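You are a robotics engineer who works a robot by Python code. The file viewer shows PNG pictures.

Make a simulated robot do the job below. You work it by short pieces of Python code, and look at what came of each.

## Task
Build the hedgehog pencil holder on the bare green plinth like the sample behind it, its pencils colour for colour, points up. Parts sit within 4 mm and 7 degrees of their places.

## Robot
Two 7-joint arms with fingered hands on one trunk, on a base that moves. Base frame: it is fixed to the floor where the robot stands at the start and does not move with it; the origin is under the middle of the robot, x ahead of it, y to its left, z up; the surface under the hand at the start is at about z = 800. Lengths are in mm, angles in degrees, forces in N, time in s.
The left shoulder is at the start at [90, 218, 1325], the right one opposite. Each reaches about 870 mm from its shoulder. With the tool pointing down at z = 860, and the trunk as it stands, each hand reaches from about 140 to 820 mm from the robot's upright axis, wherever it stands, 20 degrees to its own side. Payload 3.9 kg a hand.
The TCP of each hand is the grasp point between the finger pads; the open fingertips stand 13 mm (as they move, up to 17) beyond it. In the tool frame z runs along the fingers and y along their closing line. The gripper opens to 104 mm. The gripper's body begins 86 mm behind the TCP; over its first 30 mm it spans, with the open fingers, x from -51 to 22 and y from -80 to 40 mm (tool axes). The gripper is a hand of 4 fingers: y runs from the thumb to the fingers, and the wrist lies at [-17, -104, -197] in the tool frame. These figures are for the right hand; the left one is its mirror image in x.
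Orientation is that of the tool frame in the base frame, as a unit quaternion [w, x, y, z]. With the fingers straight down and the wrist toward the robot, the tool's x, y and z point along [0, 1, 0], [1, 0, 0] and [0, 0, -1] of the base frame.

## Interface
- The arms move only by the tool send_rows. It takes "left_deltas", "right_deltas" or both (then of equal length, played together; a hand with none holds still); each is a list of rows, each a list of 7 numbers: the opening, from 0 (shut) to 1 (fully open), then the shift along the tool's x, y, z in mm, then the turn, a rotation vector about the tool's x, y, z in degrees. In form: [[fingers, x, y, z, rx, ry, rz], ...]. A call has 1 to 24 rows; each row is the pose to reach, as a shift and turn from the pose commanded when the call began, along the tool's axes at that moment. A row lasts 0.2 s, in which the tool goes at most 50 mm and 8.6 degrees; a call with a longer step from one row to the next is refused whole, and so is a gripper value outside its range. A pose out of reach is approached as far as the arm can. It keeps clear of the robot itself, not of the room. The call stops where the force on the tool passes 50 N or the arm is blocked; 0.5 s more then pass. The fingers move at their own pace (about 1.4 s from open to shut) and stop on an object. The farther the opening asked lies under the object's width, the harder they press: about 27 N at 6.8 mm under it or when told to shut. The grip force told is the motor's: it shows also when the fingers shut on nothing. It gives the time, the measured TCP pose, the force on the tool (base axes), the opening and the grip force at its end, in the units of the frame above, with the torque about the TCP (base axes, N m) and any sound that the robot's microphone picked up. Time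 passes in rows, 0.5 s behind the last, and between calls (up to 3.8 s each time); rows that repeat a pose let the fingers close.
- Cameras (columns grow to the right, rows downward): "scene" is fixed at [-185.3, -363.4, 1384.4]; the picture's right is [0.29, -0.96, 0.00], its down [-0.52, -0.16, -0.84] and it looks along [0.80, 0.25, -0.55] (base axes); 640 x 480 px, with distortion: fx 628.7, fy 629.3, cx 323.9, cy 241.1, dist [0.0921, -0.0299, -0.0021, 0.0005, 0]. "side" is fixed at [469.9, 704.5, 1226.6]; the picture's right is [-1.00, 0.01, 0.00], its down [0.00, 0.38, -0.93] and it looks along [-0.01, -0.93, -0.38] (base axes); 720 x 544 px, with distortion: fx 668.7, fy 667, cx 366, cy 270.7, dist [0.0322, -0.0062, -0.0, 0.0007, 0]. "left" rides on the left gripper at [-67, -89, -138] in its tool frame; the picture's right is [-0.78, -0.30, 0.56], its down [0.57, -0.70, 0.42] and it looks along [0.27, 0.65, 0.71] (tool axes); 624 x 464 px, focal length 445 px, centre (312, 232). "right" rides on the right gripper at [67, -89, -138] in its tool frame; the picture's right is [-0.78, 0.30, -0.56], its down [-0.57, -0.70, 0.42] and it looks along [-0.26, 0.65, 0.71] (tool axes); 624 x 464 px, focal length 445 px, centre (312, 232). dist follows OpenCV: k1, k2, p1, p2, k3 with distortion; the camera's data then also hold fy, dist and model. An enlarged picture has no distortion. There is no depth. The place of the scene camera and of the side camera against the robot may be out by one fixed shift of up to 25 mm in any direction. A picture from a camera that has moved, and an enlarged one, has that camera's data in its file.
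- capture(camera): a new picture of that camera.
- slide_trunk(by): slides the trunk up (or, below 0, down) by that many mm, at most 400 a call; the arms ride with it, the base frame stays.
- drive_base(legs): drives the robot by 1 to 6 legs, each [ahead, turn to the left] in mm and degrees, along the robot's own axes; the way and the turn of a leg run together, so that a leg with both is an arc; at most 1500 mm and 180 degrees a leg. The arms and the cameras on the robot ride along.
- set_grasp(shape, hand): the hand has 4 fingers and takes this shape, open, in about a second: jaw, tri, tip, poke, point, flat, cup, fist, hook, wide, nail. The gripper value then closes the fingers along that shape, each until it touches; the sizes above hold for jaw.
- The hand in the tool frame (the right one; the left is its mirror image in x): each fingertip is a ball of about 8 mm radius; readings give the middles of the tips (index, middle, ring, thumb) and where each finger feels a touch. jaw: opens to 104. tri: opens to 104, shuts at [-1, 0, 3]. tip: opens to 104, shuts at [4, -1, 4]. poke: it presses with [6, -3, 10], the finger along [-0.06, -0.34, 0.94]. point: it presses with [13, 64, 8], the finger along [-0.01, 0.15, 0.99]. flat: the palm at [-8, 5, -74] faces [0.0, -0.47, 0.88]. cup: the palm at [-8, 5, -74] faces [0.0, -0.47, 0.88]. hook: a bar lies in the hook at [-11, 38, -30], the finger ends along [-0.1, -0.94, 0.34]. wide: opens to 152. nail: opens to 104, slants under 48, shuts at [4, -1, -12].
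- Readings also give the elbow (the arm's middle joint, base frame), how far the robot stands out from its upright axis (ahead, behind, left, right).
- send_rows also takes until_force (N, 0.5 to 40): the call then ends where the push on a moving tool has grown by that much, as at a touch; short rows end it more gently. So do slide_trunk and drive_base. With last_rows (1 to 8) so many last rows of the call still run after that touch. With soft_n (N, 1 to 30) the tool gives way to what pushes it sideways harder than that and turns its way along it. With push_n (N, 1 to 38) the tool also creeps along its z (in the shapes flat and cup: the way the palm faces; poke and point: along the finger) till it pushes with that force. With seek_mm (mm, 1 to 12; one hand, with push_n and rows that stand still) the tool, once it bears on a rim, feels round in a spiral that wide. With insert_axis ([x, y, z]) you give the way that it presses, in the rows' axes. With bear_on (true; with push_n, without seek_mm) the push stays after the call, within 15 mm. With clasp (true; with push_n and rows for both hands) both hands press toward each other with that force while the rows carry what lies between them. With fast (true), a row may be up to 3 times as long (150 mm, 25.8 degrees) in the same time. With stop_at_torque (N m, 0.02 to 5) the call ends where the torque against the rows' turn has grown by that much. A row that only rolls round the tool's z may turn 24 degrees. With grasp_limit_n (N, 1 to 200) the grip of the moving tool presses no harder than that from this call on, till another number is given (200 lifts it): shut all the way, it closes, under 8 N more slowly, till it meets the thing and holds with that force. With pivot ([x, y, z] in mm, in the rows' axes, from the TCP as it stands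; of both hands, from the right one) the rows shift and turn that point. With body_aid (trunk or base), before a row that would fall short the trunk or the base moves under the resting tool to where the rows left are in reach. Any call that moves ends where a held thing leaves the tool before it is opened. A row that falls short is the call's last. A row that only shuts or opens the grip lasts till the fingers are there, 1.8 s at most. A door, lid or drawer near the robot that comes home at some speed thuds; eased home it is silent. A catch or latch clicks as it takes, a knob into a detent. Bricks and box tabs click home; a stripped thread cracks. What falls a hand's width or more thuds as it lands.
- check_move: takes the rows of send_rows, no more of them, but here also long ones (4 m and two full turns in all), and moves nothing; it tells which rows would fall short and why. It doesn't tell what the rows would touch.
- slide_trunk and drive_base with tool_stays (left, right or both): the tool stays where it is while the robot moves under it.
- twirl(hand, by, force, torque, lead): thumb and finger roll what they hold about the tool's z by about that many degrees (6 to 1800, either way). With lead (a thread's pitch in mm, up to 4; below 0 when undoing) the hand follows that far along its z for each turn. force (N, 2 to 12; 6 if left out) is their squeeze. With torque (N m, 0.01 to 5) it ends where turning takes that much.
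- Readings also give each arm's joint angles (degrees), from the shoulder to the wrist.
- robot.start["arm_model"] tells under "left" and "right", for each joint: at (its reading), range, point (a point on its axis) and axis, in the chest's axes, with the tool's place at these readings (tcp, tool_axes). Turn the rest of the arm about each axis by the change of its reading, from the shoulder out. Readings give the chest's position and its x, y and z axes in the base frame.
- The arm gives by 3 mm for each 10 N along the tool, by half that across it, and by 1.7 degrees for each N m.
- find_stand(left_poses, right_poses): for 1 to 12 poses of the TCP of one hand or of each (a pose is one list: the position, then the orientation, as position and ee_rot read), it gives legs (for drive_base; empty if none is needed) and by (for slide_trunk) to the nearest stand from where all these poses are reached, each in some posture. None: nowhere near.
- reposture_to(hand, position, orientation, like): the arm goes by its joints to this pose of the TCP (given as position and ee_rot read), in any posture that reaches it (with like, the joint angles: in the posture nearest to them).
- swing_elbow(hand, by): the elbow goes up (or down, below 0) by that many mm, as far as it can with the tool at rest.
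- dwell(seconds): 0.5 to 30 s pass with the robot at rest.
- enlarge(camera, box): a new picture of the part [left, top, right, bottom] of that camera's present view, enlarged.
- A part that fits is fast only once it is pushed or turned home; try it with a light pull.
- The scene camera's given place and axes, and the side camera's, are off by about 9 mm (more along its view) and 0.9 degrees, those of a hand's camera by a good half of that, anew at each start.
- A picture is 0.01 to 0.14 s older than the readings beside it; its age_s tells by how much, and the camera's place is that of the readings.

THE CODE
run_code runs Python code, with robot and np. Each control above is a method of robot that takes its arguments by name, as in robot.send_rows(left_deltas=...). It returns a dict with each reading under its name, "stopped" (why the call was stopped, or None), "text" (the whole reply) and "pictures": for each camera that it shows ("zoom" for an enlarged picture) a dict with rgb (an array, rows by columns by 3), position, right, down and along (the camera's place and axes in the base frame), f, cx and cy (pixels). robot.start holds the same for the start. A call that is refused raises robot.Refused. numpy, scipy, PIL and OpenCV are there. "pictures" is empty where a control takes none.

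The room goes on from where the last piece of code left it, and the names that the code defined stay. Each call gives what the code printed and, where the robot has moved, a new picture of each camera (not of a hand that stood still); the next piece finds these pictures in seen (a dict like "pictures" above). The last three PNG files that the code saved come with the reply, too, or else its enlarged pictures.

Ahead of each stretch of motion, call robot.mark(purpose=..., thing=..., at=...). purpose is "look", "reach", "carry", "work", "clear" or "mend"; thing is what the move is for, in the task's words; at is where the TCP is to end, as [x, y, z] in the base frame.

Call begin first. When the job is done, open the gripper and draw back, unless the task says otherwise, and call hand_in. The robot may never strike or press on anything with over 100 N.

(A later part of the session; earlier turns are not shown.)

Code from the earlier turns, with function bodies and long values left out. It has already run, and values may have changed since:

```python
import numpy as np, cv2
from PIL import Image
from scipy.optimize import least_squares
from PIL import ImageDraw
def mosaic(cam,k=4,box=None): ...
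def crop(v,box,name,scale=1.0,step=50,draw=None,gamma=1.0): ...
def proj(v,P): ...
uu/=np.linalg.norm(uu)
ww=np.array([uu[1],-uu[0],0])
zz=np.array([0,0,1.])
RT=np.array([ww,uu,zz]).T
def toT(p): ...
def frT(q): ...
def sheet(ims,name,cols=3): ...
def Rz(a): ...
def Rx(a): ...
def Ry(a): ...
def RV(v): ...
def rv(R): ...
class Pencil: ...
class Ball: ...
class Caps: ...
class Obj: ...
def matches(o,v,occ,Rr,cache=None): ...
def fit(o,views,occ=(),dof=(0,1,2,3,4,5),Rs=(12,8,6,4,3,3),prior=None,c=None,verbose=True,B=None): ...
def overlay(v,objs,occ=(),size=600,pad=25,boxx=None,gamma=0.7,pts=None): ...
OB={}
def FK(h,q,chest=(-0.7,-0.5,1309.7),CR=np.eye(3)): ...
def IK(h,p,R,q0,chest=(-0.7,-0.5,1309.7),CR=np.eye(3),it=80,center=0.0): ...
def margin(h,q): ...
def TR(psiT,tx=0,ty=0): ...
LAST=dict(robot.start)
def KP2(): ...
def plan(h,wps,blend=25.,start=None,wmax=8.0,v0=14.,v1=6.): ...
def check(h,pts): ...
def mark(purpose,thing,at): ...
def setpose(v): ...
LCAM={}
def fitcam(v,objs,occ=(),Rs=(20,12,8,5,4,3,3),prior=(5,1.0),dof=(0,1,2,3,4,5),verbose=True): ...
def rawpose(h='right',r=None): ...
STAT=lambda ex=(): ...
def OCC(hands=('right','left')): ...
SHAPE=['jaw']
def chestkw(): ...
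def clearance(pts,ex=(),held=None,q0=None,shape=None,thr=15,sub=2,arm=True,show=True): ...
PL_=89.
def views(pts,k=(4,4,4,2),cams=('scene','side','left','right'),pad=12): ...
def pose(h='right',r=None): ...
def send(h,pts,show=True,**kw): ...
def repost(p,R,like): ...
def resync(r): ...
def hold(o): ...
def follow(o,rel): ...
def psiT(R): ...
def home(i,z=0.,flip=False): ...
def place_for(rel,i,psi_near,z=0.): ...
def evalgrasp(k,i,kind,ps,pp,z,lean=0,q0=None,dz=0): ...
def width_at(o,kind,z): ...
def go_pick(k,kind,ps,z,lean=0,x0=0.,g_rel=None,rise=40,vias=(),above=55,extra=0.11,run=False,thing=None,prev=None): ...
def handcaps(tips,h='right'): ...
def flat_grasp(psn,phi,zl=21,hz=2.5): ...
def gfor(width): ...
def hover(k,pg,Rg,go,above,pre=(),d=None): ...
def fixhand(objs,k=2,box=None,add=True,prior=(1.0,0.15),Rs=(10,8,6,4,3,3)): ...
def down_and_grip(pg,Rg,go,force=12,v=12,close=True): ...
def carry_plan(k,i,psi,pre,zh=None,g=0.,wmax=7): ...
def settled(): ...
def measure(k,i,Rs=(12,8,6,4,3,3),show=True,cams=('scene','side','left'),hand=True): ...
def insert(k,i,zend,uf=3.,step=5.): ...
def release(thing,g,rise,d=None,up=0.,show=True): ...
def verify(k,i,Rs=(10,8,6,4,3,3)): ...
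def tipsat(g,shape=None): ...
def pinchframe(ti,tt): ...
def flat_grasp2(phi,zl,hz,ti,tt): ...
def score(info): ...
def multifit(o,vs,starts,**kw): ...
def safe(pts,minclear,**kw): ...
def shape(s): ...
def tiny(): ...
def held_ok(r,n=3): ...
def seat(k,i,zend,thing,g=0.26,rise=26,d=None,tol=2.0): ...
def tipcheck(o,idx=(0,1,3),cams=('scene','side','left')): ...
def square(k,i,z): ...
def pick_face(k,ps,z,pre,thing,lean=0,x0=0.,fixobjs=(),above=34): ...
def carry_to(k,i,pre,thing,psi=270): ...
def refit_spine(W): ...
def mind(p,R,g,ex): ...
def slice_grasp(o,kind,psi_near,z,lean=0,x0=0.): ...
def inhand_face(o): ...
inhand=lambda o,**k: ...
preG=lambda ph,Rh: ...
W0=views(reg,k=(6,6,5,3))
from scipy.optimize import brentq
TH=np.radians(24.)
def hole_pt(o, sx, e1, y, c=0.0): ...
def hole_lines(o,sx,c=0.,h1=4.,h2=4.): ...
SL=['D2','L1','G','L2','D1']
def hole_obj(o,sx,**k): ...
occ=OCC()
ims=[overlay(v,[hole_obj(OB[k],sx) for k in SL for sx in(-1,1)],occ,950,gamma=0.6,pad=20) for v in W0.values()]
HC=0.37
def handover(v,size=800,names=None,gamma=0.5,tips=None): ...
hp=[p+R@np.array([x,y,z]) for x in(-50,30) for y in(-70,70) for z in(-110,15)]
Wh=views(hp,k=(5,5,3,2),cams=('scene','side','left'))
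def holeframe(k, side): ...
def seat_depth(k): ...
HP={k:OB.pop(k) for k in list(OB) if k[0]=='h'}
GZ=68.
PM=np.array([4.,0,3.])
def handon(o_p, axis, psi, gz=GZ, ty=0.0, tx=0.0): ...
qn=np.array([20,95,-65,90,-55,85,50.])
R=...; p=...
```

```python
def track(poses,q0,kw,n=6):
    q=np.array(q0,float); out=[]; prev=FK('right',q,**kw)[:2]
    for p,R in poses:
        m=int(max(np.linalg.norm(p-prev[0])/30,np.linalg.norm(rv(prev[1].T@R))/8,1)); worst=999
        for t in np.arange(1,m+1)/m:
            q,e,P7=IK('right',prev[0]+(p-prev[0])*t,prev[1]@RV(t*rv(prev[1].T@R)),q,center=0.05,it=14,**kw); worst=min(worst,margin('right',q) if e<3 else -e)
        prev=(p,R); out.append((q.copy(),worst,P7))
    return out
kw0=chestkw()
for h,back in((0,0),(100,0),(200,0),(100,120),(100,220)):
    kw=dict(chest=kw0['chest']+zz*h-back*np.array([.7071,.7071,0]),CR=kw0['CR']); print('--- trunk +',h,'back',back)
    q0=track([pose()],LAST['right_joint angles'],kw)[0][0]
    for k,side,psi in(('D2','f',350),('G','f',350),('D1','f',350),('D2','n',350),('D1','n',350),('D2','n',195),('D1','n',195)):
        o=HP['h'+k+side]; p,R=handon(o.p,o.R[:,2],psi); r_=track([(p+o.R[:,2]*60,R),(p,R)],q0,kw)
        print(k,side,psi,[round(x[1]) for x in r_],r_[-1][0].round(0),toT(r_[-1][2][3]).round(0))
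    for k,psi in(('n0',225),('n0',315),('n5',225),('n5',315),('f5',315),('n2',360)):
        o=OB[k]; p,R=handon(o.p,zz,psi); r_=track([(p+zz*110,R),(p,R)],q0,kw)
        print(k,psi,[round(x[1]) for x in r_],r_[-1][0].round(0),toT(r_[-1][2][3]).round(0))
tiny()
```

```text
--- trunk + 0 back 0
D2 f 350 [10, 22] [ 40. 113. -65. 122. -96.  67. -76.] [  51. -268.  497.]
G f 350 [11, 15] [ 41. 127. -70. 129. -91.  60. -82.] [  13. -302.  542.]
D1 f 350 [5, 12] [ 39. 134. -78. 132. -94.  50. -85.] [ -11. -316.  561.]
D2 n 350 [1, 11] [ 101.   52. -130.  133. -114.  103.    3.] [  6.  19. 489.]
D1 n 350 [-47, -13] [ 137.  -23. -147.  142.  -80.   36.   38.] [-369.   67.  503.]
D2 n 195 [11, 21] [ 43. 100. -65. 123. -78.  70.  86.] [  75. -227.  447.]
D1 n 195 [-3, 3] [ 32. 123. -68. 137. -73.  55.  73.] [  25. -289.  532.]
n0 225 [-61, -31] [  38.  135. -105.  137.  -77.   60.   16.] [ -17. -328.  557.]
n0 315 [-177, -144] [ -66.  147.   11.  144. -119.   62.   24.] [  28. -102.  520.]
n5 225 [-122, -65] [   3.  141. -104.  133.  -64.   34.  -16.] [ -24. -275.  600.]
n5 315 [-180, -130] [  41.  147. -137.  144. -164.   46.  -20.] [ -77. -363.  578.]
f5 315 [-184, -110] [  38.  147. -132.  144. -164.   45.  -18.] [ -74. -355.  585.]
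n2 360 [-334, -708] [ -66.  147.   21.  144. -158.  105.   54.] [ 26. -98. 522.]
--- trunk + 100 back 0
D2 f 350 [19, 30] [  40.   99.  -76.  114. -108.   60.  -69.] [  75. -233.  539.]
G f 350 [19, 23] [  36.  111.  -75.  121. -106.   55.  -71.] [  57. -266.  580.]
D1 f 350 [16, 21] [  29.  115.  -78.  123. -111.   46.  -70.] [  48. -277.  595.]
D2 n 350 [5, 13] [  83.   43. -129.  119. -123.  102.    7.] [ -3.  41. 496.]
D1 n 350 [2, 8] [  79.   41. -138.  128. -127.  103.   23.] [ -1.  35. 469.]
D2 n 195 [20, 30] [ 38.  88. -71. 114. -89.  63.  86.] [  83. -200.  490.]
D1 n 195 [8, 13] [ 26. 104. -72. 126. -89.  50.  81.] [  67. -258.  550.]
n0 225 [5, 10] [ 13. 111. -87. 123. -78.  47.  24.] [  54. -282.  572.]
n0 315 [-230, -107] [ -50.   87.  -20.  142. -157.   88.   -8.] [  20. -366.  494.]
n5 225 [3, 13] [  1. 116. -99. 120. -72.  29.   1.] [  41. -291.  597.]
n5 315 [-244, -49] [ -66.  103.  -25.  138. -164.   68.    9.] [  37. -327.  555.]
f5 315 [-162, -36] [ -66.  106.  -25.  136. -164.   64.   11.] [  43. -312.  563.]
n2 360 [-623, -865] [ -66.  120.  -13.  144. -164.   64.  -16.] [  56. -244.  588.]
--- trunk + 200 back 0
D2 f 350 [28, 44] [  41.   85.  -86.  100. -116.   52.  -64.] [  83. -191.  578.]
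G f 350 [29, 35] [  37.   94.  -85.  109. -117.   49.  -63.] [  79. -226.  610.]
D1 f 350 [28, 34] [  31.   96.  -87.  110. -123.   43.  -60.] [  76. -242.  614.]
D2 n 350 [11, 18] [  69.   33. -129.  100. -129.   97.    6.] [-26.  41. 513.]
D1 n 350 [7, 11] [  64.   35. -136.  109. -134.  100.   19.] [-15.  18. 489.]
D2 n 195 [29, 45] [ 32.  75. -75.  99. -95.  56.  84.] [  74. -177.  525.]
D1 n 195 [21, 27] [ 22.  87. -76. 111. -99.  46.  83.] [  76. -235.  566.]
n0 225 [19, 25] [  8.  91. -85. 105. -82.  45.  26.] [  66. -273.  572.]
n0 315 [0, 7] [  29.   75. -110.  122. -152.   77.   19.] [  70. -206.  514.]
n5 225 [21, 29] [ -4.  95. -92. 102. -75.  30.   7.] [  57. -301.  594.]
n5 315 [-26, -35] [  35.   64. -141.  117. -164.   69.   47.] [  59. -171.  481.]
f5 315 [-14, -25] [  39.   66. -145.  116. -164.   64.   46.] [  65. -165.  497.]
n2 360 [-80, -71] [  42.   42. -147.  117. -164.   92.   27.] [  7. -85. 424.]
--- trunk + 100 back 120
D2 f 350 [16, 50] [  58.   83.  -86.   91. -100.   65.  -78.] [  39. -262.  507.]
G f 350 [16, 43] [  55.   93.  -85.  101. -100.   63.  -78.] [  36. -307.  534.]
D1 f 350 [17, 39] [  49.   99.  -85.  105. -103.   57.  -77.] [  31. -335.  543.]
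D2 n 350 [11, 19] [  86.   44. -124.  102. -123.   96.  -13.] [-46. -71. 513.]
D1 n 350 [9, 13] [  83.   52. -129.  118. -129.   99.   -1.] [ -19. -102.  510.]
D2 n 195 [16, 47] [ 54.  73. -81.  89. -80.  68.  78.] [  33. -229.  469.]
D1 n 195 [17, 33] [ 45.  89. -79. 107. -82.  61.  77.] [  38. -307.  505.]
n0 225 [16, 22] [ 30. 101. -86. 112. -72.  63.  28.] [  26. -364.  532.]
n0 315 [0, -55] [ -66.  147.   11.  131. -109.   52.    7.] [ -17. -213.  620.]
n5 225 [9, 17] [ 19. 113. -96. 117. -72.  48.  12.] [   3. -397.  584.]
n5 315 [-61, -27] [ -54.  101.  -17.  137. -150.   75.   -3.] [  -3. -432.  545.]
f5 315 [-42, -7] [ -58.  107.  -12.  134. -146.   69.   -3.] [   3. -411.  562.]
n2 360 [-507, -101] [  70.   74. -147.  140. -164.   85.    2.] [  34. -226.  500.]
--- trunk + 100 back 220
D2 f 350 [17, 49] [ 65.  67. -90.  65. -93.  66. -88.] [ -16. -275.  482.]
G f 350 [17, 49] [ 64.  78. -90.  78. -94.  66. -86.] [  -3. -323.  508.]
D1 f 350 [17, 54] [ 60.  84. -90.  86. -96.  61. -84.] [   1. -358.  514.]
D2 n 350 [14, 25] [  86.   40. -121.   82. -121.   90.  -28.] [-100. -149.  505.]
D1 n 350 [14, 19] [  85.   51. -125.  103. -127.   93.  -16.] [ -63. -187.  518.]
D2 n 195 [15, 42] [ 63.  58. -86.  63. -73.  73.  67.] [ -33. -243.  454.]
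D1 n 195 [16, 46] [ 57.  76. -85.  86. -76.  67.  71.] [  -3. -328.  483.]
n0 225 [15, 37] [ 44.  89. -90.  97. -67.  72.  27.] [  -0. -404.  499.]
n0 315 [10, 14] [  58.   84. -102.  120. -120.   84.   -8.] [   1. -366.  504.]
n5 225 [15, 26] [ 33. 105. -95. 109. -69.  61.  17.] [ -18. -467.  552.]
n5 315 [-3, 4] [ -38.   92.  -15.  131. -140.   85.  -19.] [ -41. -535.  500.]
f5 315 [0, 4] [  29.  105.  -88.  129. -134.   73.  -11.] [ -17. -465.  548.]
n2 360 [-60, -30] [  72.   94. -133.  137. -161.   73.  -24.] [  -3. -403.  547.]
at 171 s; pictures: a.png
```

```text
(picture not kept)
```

```python
for h in (200,240,270):
    kw=dict(chest=kw0['chest']+zz*h,CR=kw0['CR']); print('--- trunk +',h)
    q0=track([pose()],LAST['right_joint angles'],kw)[0][0]; print(q0.round(0))
    for k,side,psi in(('D2','f',360),('D1','f',360),('D2','n',360),('G','n',360),('D1','n',360),('D2','n',180),('G','n',180),('D1','n',180)):
        o=HP['h'+k+side]; p,R=handon(o.p,o.R[:,2],psi); r_=track([(p+o.R[:,2]*70,R),(p,R)],q0,kw)
        print(k,side,psi,[round(x[1]) for x in r_],r_[-1][0].round(0),toT(r_[-1][2][3]).round(0))
    for k,psi in(('n0',225),('f1',135),('f1',315),('n1',180),('f5',225),('n5',205),('n4',135),('n4',180),('n3',270)):
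        o=OB[k]; p,R=handon(o.p,zz,psi); r_=track([(p+zz*110,R),(p,R)],q0,kw)
        print(k,psi,[round(x[1]) for x in r_],r_[-1][0].round(0),toT(r_[-1][2][3]).round(0))
tiny()
```

```text
--- trunk + 200
[  39.   72.  -82.   98. -106.   88.   21.]
D2 f 360 [28, 39] [  39.   87.  -86.  102. -120.   46.  -69.] [  82. -201.  584.]
D1 f 360 [25, 31] [  28.   98.  -86.  111. -128.   36.  -64.] [  74. -249.  620.]
D2 n 360 [12, 13] [  72.   30. -134.  102. -131.   96.    3.] [-38.  54. 519.]
G n 360 [9, 9] [  72.   32. -138.  111. -132.   98.   11.] [-31.  49. 523.]
D1 n 360 [7, 6] [  66.   30. -141.  110. -136.   99.   17.] [-32.  34. 489.]
D2 n 180 [29, 35] [ 28.  79. -73. 102. -95.  46.  94.] [  76. -199.  536.]
G n 180 [20, 26] [ 24.  89. -73. 112. -95.  41.  93.] [  77. -232.  575.]
D1 n 180 [18, 24] [ 18.  91. -75. 113. -97.  34.  91.] [  74. -250.  582.]
n0 225 [19, 25] [  8.  91. -85. 105. -82.  45.  26.] [  66. -273.  572.]
f1 135 [18, 22] [ -5.  98. -98. 110.  43.  34. -29.] [  55. -305.  608.]
f1 315 [1, 8] [  14.   84.  -96.  121. -156.   74.   11.] [  66. -257.  538.]
n1 180 [20, 26] [ -2.  97. -93. 105. -21.  28.  -2.] [  58. -299.  600.]
f5 225 [24, 32] [ -3.  96. -93.  99. -68.  31.   0.] [  57. -300.  598.]
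n5 205 [24, 30] [ -6.  96. -97. 100. -40.  26. -12.] [  54. -306.  600.]
n4 135 [20, 26] [ -13.   95. -101.  106.   47.   41.  -40.] [  48. -321.  596.]
n4 180 [23, 28] [  -6.   97. -100.  103.   -4.   27.  -26.] [  54. -308.  604.]
n3 270 [9, 15] [   6.   88.  -90.  114. -127.   55.   27.] [  63. -278.  559.]
--- trunk + 240
[  38.   66.  -84.   91. -108.   85.   20.]
D2 f 360 [32, 42] [  38.   81.  -89.   96. -122.   43.  -68.] [  81. -184.  597.]
D1 f 360 [31, 32] [  28.   91.  -88.  104. -132.   35.  -61.] [  78. -234.  626.]
D2 n 360 [14, 14] [  66.   27. -133.   94. -133.   94.    1.] [-48.  45. 527.]
G n 360 [10, 10] [  66.   29. -137.  103. -134.   97.    9.] [-38.  40. 531.]
D1 n 360 [9, 8] [  60.   28. -139.  101. -138.   98.   14.] [-40.  21. 500.]
D2 n 180 [32, 41] [ 26.  73. -74.  95. -97.  44.  92.] [  69. -191.  547.]
G n 180 [25, 32] [ 22.  82. -74. 105. -97.  40.  92.] [  74. -224.  583.]
D1 n 180 [24, 31] [ 16.  84. -75. 105. -99.  33.  89.] [  71. -244.  587.]
n0 225 [26, 33] [  7.  83. -85.  97. -82.  45.  24.] [  62. -270.  574.]
f1 135 [23, 29] [-15.  90. -86. 101.  37.  32. -24.] [  45. -323.  609.]
f1 315 [9, 8] [  17.   76. -100.  112. -156.   71.   13.] [  61. -240.  544.]
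n1 180 [26, 33] [ -7.  88. -86.  96. -25.  29.   1.] [  51. -308.  599.]
f5 225 [31, 39] [ -5.  88. -90.  90. -69.  32.   0.] [  53. -304.  598.]
n5 205 [31, 37] [ -9.  89. -91.  92. -42.  27.  -9.] [  48. -315.  601.]
n4 135 [25, 32] [-20.  87. -91.  97.  43.  39. -35.] [  36. -338.  601.]
n4 180 [28, 35] [-12.  89. -91.  94.  -9.  29. -21.] [  46. -320.  604.]
n3 270 [16, 23] [   7.   81.  -91.  106. -127.   54.   26.] [  58. -271.  563.]
--- trunk + 270
[  38.   62.  -86.   85. -108.   82.   19.]
D2 f 360 [35, 41] [  38.   76.  -91.   90. -123.   40.  -67.] [  77. -171.  606.]
D1 f 360 [35, 30] [  28.   86.  -90.   99. -134.   33.  -59.] [  78. -223.  631.]
D2 n 360 [15, 14] [  62.   25. -133.   87. -135.   92.   -1.] [-57.  37. 533.]
G n 360 [12, 11] [  62.   27. -136.   96. -136.   95.    7.] [-45.  31. 538.]
D1 n 360 [11, 8] [  56.   27. -139.   95. -140.   96.   12.] [-47.  10. 509.]
D2 n 180 [35, 47] [ 25.  69. -74.  90. -97.  42.  89.] [  61. -186.  556.]
G n 180 [30, 37] [ 20.  77. -74.  99. -98.  38.  90.] [  70. -219.  589.]
D1 n 180 [29, 37] [ 15.  79. -75.  99. -99.  32.  88.] [  66. -240.  592.]
n0 225 [31, 38] [  6.  78. -84.  90. -82.  45.  22.] [  55. -267.  577.]
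f1 135 [28, 35] [-21.  83. -77.  92.  29.  32. -17.] [  30. -340.  608.]
f1 315 [9, 9] [  18.   70. -103.  105. -155.   69.   15.] [  54. -226.  549.]
n1 180 [32, 40] [-10.  82. -81.  88. -29.  31.   3.] [  42. -315.  598.]
f5 225 [36, 45] [ -6.  82. -88.  84. -68.  33.  -1.] [  46. -306.  599.]
n5 205 [36, 43] [-12.  82. -88.  85. -44.  29.  -8.] [  40. -321.  601.]
n4 135 [31, 34] [-25.  81. -83.  89.  37.  38. -30.] [  20. -354.  604.]
n4 180 [34, 42] [-16.  83. -85.  86. -14.  31. -16.] [  35. -331.  604.]
n3 270 [22, 29] [   7.   76.  -92.   99. -126.   52.   25.] [  52. -264.  567.]
at 171 s; pictures: a.png
```

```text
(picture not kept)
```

```python
pl0=rawpose('left'); pr0=rawpose()
mark('reach','pencils in the block',handon(OB['n0'].p,zz,225)[0])
r=robot.slide_trunk(by=240,tool_stays='both'); print(r['text'][:300]); resync(r)
print('left moved',(rawpose('left')[0]-pl0[0]).round(1),rv(rawpose('left')[1]@pl0[1].T).round(2),'right moved',(rawpose()[0]-pr0[0]).round(1),rv(rawpose()[1]@pr0[1].T).round(2))
if not r['stopped'] and toT(pose()[0])[2]>106:
    shape('tip'); print(LAST['right_fingertips'])
```

```text
t: 174.7
left_position: [309.2, 374.1, 965.2]
left_ee_rot: [0.298, 0.865, 0.382, 0.13]
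left_wrist_force: [-0.2, -0.9, 0.4]
left_wrist_torque: [0.02, -0.02, 0.01]
left_opening: 103.5
left_gripper_force: 0.0
left_shape: jaw
left_fingertips: [[-11.6, 59.0, 2.7], [11.9, 59.6, 3.8], [34.7, 60.3, -0.6], [
t 174.7 stop: None | T [ -1.  -30.5 110.6] F [ 1.5 -0.5 -0.2] open 26.9 grip 0.0 q [  31.   66.  -74.   91. -113.   89.   18.] elbT [  58. -156.  523.]
left moved [ 0.1 -0.3 -0.5] [-0.04  0.1  -0.03] right moved [1.9 0.1 0.4] [0.13 0.09 0.01]
[[11.9, 55.5, 4.4], [-10.7, -3.3, -42.7], [-29.8, -6.8, -53.7], [-0.1, -59.7, 0.5]]
at 176 s; pictures: scene, right, side
```

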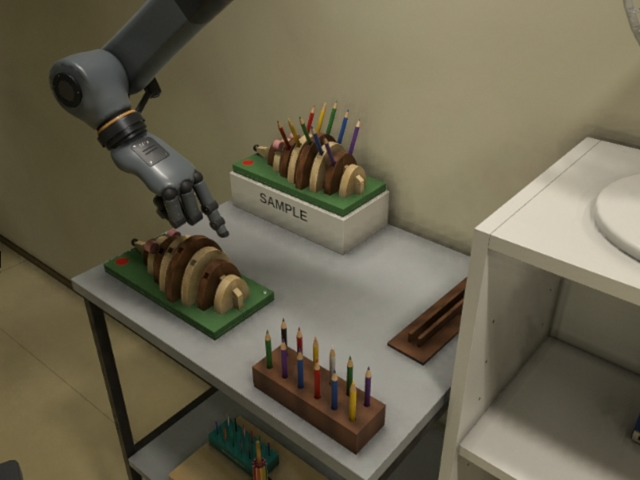

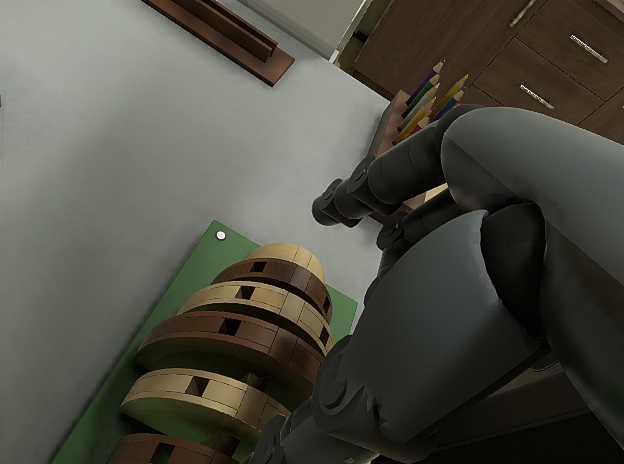

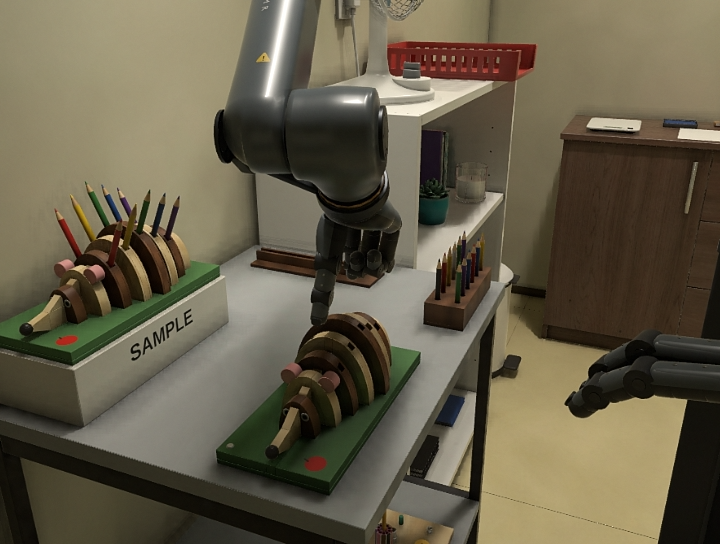

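```python
vl=setpose(mosaic('left',4)); occ=OCC()
fitcam(vl,STAT(),occ,Rs=(20,14,10,8,6,4,3,3,3),prior=(3,0.5)); LCAM.update(p=vl['p'].copy(),R=vl['R'].copy(),tcp=pose('left'))
vr=fixhand(settled()+[OB['CR']] if False else settled(),k=3,add=False)
p,R=pose(); hp=[p+R@np.array([x,y,z]) for x in(-50,30) for y in(-75,75) for z in(-110,15)]
Wh=views(hp,k=(6,6,4,2),cams=('scene','side')); Wh['left']=vl
def handcrop(v,name,size=1000,gamma=0.45,draw=None):
    uv=proj(v,np.array(hp)); bx=np.r_[uv.min(0)-5,uv.max(0)+5]; s=size/max(bx[2]-bx[0],bx[3]-bx[1])
    tp=proj(v,p+np.array(LAST['right_fingertips'])@R.T); crop(v,bx,name,s,50,draw=[('pt',t) for t in tp]+(draw or []),gamma=gamma); print(v['cam'],bx.round(),round(s,3))
for n,v in zip('abc',Wh.values()): handcrop(v,n+'.png')
```

```text
cam left inl 3214/4737 dp [-0.03 -1.15  0.03] dR [ 0.08 -0.05  0.07]
cam right inl 917/1062 dp [-0.96  0.1   1.16] dR [ 0.2   0.07 -0.03]
   tcp fix [-1.19  0.6   0.91]
scene [ 635.  801. 1469. 1618.] 1.198
side [1700. 1021. 2564. 2112.] 0.916
left [1339.  -18. 2155.  792.] 1.225
at 223 s; pictures: a.png, b.png, c.png
```

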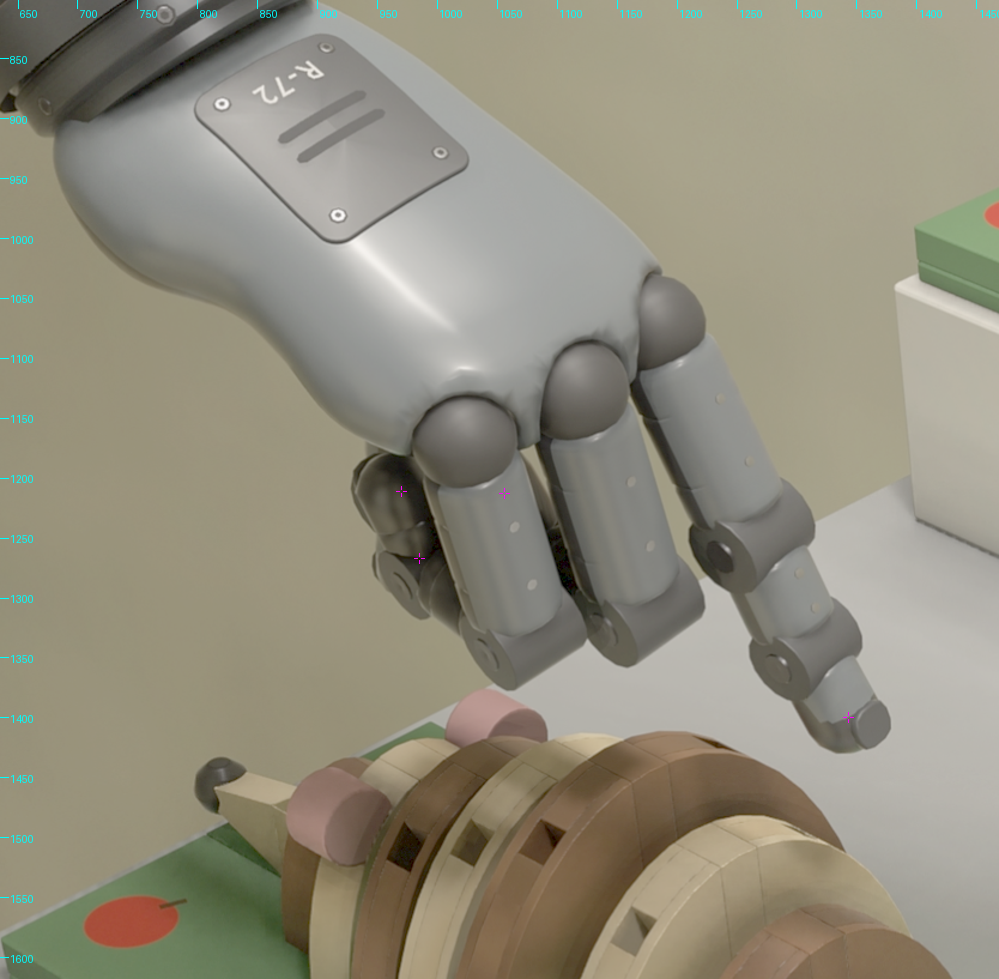

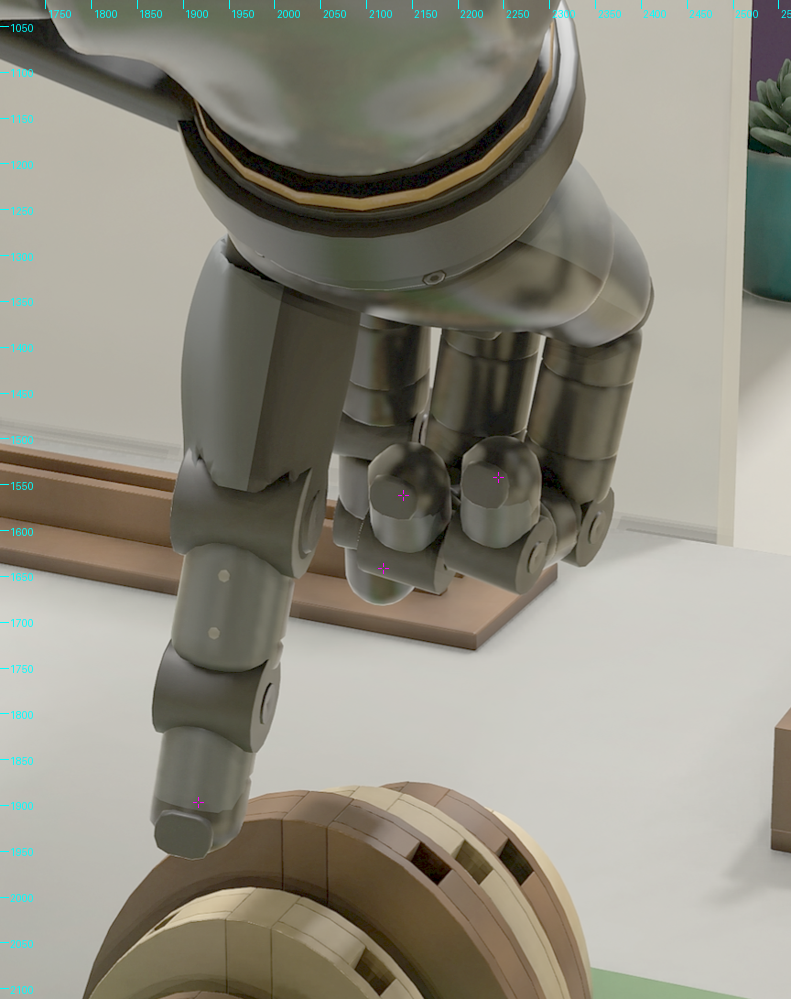

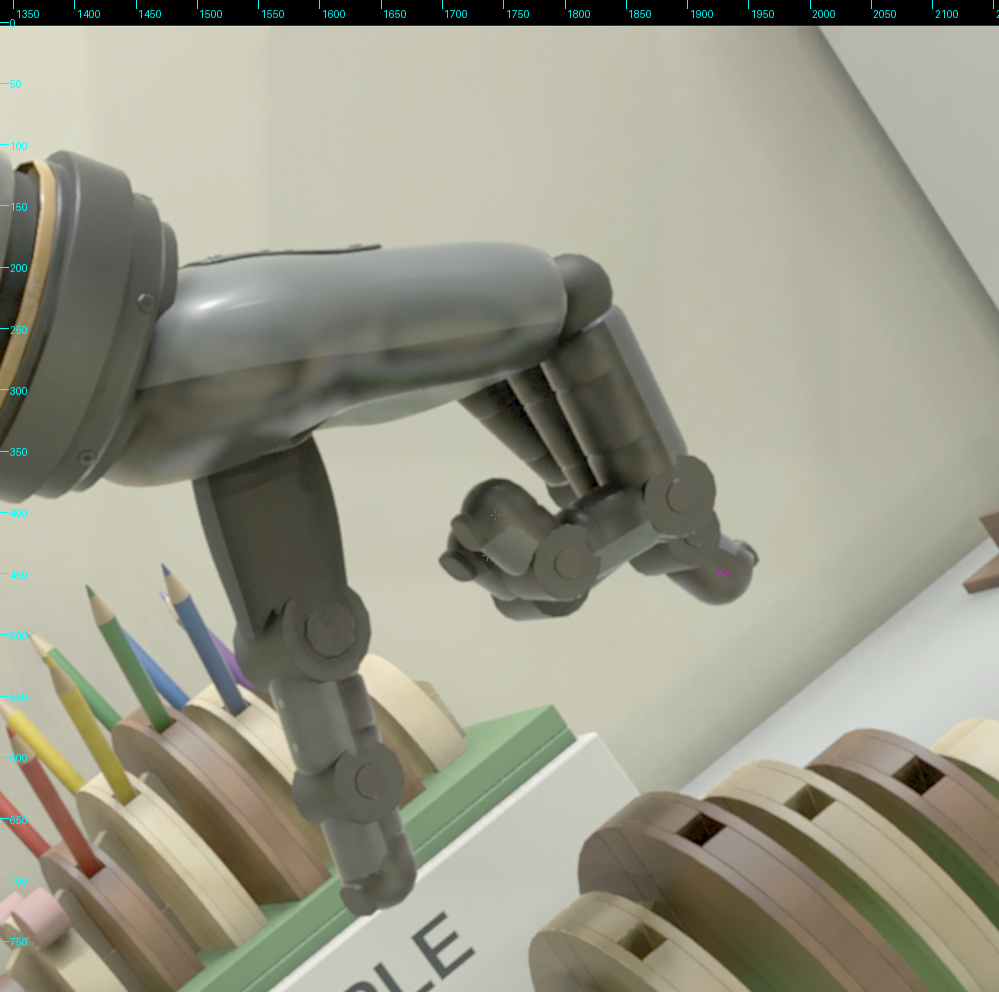

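```python
CRP=dict(scene=(635,801,1.198),side=(1700,1021,0.916),left=(1339,-18,1.225))
def rayc(cam,xy):
    v=Wh[cam]; x0,y0,s=CRP[cam]; u=np.array([x0+(xy[0]+0.5)/s-0.5,y0+(xy[1]+0.5)/s-0.5]); d=v['R']@np.array([(u[0]-v['cx'])/v['f'],(u[1]-v['cy'])/v['f'],1]); d/=np.linalg.norm(d)
    return R.T@(v['p']-p),R.T@d
def tri_(obs,x=None):
    rs=[rayc(c,xy) for c,xy in obs.items()]
    if x is not None: o,d=rs[0]; return (o+d*(x-o[0])/d[0]).round(1)
    A=sum(np.eye(3)-np.outer(d,d) for o,d in rs); b=sum((np.eye(3)-np.outer(d,d))@o for o,d in rs); q=np.linalg.solve(A,b)
    return q.round(1),[round(float(np.linalg.norm(np.cross(q-o,d))),1) for o,d in rs]
print('ring knuckle',tri_(dict(scene=(465,441),left=(568,297))))
print('ring PIP',tri_(dict(scene=(485,655),side=(596,527),left=(683,496))))
print('ring DIP',tri_(dict(scene=(400,585),side=(537,553),left=(570,564))))
print('mid DIP',tri_(dict(side=(445,565),left=(552,582))))
print('thumb MCP',tri_(dict(side=(312,520),left=(330,628))),'IP',tri_(dict(side=(269,703),left=(372,782))))
print('index DIP',tri_(dict(scene=(778,668),left=(692,535))))
print('index knuckle',tri_(dict(scene=(663,318)),12),'mid',tri_(dict(scene=(586,390)),-11.5))
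print('index PIP',tri_(dict(scene=(720,555)),2),'mid PIP',tri_(dict(scene=(604,630)),-21.5))
print('thumb nail',tri_(dict(side=(183,833),left=(355,900))),'mid nail',tri_(dict(side=(395,497),left=(456,565))))
```

```text
ring knuckle (array([-34.5,  28.5, -80.6]), [0.0, 0.0])
ring PIP (array([-41.4,  24. , -34.4]), [0.2, 0.4, 0.3])
ring DIP (array([-38.5,  -3. , -38.5]), [0.2, 0.6, 0.7])
mid DIP (array([-19.7,   0.9, -30.3]), [1.2, 1.2])
thumb MCP (array([ -7.5, -41.1, -51.9]), [0.3, 0.3]) IP (array([ -8.3, -52.5, -19.3]), [0.2, 0.2])
index DIP (array([  3.9,  48.6, -10.6]), [0.0, 0.0])
index knuckle [ 12.   31.3 -81. ] mid [-11.5  35.8 -80.4]
index PIP [  2.   42.9 -36.8] mid PIP [-21.5  33.7 -30.8]
thumb nail (array([ -1.5, -68.6,   2.1]), [0.0, 0.0]) mid nail (array([-11.9, -11.3, -45.9]), [0.1, 0.1])
at 223 s; pictures: none, as the robot has not moved
```

```python
PN=['n%d'%i for i in range(6)]+['f%d'%i for i in range(6)]
breg=[frT([w,u,z]) for w in(-90,-25) for u in(-230,-400) for z in(0,85)]
Wb=views(breg,k=(6,6,5,2),cams=('scene','side','left')); occ=OCC()
for k in PN:
    o=OB[k]; p0=o.W([0,0,68]); inf=fit(o,Wb.values(),occ,dof=(0,1,2,3,4),Rs=(8,6,4,3,3),c=[0,0,55],prior=(1.5,1.5),verbose=False)
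    print(k,inf,'grip pt',toT(o.W([0,0,68])).round(1),'tip z',toT(o.W([0,0,PL_]))[2].round(1),'moved',((o.W([0,0,68])-p0)@RT).round(1),'axis',(np.degrees(o.R[:,2]@RT)[:2]).round(1))
sheet([overlay(v,[OB[k] for k in PN],occ,950,gamma=0.6,pad=15) for v in list(Wb.values())[:2]],'a.png',2); overlay(Wb['left'],[OB[k] for k in PN],occ,800,gamma=0.6,pad=15).save('b.png')
```

```text
n0 ['70/92', '74/92', '-'] grip pt [ -72.3 -249.9   58.7] tip z 79.7 moved [ 0. -0. -0.] axis [ 0.2 -0.1]
n1 ['66/92', '56/65', '-'] grip pt [ -72.2 -276.1   58.7] tip z 79.7 moved [ 0.  -0.1 -0.1] axis [-0.   0.5]
n2 ['64/92', '52/64', '-'] grip pt [ -72.3 -302.2   58.7] tip z 79.7 moved [-0.  -0.1 -0.1] axis [-0.   0.4]
n3 ['63/92', '54/63', '-'] grip pt [ -72.2 -328.2   58.7] tip z 79.7 moved [ 0. -0. -0.] axis [-0.1  0.4]
n4 ['57/93', '52/62', '-'] grip pt [ -72.2 -354.2   58.6] tip z 79.6 moved [ 0.  -0.1 -0. ] axis [ 0.1 -0.2]
n5 ['87/93', '46/61', '-'] grip pt [ -72.  -380.2   58.6] tip z 79.6 moved [-0.1 -0.1 -0. ] axis [-0.8 -0.5]
f0 ['63/80', '62/92', '-'] grip pt [ -44.2 -249.9   58.5] tip z 79.5 moved [-0.   0.2 -0.2] axis [ 0.5 -0. ]
f1 ['67/79', '47/67', '-'] grip pt [ -44.  -275.8   58.4] tip z 79.4 moved [-0.1  0.1 -0.2] axis [-0.4 -0.2]
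f2 ['63/82', '49/65', '-'] grip pt [ -43.9 -301.9   58.3] tip z 79.3 moved [-0.  -0.2  0.2] axis [-0.4  0. ]
f3 ['58/78', '74/89', '-'] grip pt [ -44.1 -328.3   58.7] tip z 79.7 moved [ 0.  -0.1 -0. ] axis [0.  0.4]
f4 ['65/79', '38/54', '-'] grip pt [ -43.9 -354.2   58.6] tip z 79.6 moved [-0.1 -0.1  0.1] axis [-1.3 -0.5]
f5 ['64/93', '43/52', '-'] grip pt [ -43.8 -380.3   58.4] tip z 79.4 moved [-0.  -0.1  0.1] axis [-0.9 -0.3]
at 239 s; pictures: a.png, b.png
```

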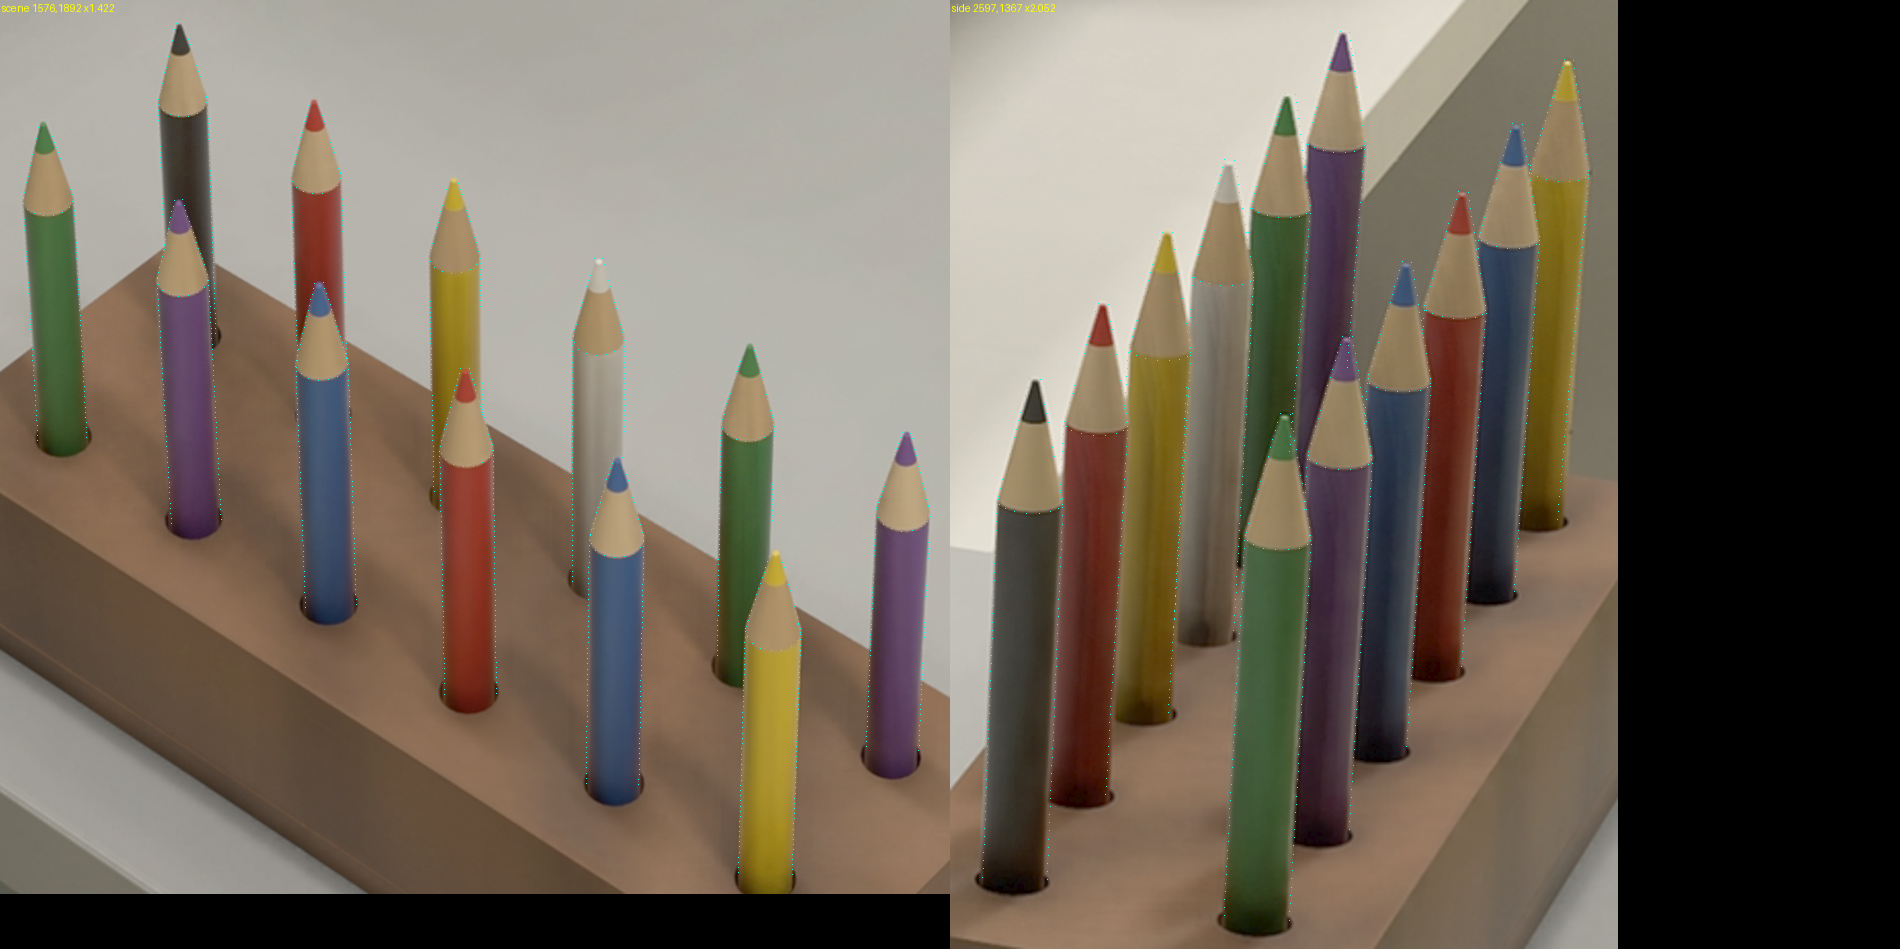

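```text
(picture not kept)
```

```python
for k in PN:
    i=int(k[1]); OB[k]=Obj([Pencil(PL_,3.5,15)],frT([-72.2 if k[0]=='n' else -44.1,-249.95-26.07*i,79.6-PL_]),RT.copy(),rad=100)
pens=[OB[k] for k in PN]
_hc_old=handcaps
FJ={0.22:dict(i=[(12,31.3,-81),(11,38,-36),(9.5,27,-10)],t=[(7,-22,-97),(4,-30,-50),(2,-23,-17.5)]),
    1.0:dict(i=[(12,31.3,-81),(12,43,-37),(12.5,48.6,-10.6)],t=[(7,-22,-97),(3.5,-41,-52),(1.3,-52.5,-19.3)])}
def handcaps(tips,h='right'):
    if h!='right' or SHAPE[0]!='tip': return _hc_old(tips,h)
    tips=np.array(tips,float); C=[c for c in _hc_old(tips,h) if c[3] in('palm','flange','wrist','cam','brk')]
    f=(tips[0,1]-tips[3,1]-30.5)/(115-30.5); A=lambda n:np.array(FJ[0.22][n])*(1-f)+np.array(FJ[1.0][n])*f
    ch=dict(i=list(A('i'))+[tips[0]],t=list(A('t'))+[tips[3]],m=[np.array([-11.5,35.8,-80.4]),np.array([-11.5,31,-31]),tips[1]+[0,4.5,13.5],tips[1]],r=[np.array([-34.5,28.5,-80.6]),np.array([-31.8,23,-34.4]),tips[2]+[0,3.8,15.2],tips[2]])
    ex=np.array([1.,0,0])
    for n,c in ch.items():
        rr=(9.5,8.7,7.8) if n!='t' else (14,9.7,8.2)
        C+=[(c[j],c[j+1],rr[j],n+str(j)) for j in range(3)]
        for j,rh in((1,9.5 if n!='t' else 10.5),(2,8.5 if n!='t' else 9.2)):   # joint hubs: discs
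            for sx in(-1,1):
                ring=[c[j]+ex*sx*(7.2 if (n!='t' or j==2) else 8.5)+(rh-2.8)*np.array([0,np.cos(a),np.sin(a)]) for a in np.linspace(0,2*np.pi,7)]
                C+=[(ring[a],ring[a+1],3.0,n+'hub'+str(j)) for a in range(6)]
    return C
def handobj(h='right',grow=1.5):
    p,R=pose(h); return Obj([Caps(a,b,r+grow+(0.8 if n[0] in 'imrt' else 0)) for a,b,r,n in handcaps(LAST[h+'_fingertips'],h) if n not in('cam','brk','wrist','flange') and 'hub' not in n],p,R,rad=260)
for psi in(200,206,212,218,225):
    pg,Rg=handon(OB['n0'].p,zz,psi); print(psi,end=' '); clearance([(pg+zz*30,Rg,0.22),(pg+zz*15,Rg,0.22),(pg,Rg,0.22)],thr=14,arm=False)
pg,Rg=handon(OB['n0'].p,zz,212); p,R=pose()
pts=plan('right',[(p+zz*14-uu*30,R@Rz(3),0.85,30),(pg+zz*66+uu*25,Rg,0.25),(pg+zz*42,Rg,0.22,22)],v0=10); print(len(pts),check('right',pts+[(pg,Rg,0.22)])); clearance(pts,thr=30); tiny()
```

```text
200 clear: [(-0.3, 'f0', 'thub2', 2), (3.7, 'n0', 't2', 2), (10.1, 'n1', 'i2', 2)] 
206 clear: [(2.3, 'f0', 'thub2', 2), (3.8, 'n0', 't2', 2), (8.4, 'n1', 'i2', 2)] 
212 clear: [(3.9, 'n0', 't2', 2), (4.9, 'f0', 'thub2', 2), (6.7, 'n1', 'i2', 2)] 
218 clear: [(3.8, 'n0', 't2', 2), (4.3, 'n1', 'ihub2', 2), (7.2, 'f0', 'thub2', 2)] 
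225 clear: [(1.3, 'n1', 'ihub2', 2), (3.7, 'n0', 't2', 2), (9.8, 'f0', 'thub2', 2)] 
12 every row is in reach
clear: [(18.3, 'n0', 't2', 11), (19.8, 'n1', 'i2', 11), (21.1, 'f0', 't2', 11)] margin 26 q [ -6.  92. -72. 104. -72.  43.  24.] elbT [  57. -296.  617.]
at 241 s; pictures: scene, side, a.png
```

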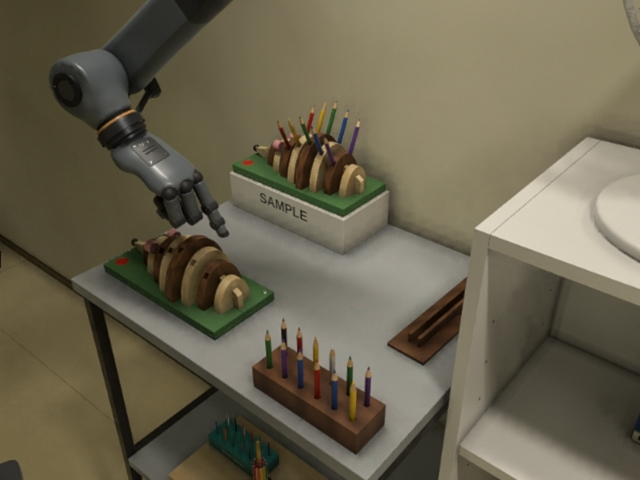

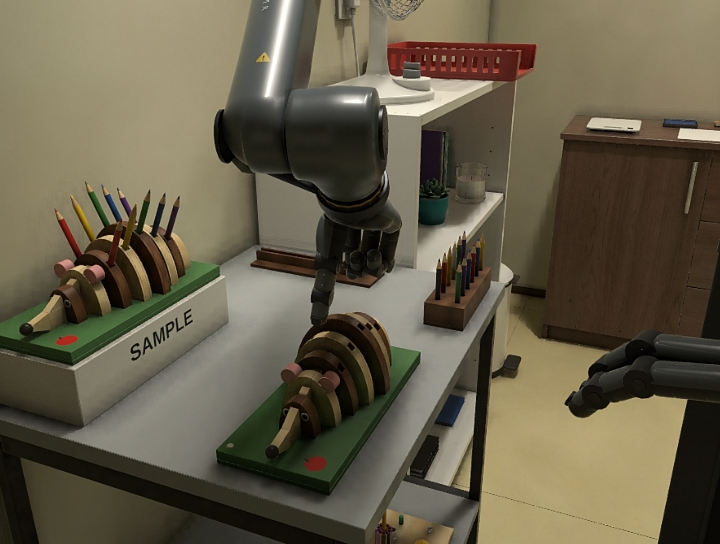

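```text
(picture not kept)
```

```python
pg,Rg=handon(OB['n0'].p,zz,214); p,R=pose()
pts=plan('right',[(p+zz*14-uu*30,R@Rz(3),0.85,30),(pg+zz*66+uu*25,Rg,0.25),(pg+zz*40,Rg,0.22,22)],v0=10)
mark('reach','green pencil',pg); r=send('right',pts); print(r['right_fingertips'])
p,R=pose(); hp=[p+R@np.array([x,y,z]) for x in(-45,30) for y in(-45,50) for z in(-90,45)]
Wh=views(hp,k=(6,6,4,3),cams=('scene','side')); vr=fixhand(pens+[OB['BL']],k=3,add=False); p,R=pose()
ims=[handover(v,800) for v in Wh.values()]; sheet(ims,'a.png',2); overlay(vr,pens+[OB['BL'],Obj([Ball(t,7.7) for t in np.array(LAST['right_fingertips'])[[0,3]]],*pose())],[],900,gamma=0.6).save('b.png')
```

```text
t 244.5 stop: None | T [ -74.7 -246.8  101.2] read-cmd [-0.7 -0.4 -1.3] [-0.4 -0.3 -0.1] F [ 0.1  0.5 -0.2] open 23.7 grip 0.1 q [ -6.  91. -72. 103. -75.  44.  26.] elb [  58. -297.  612.]
[[7.6, 15.6, 4.3], [-11.2, -4.3, -45.9], [-29.8, -6.8, -53.7], [-0.1, -19.8, 1.6]]
cam right inl 993/1523 dp [-2.26 -1.45  1.05] dR [-0.02 -0.38 -0.09]
   tcp fix [-1.37 -1.31  0.34]
at 244 s; pictures: scene, right, side, a.png, b.png
```

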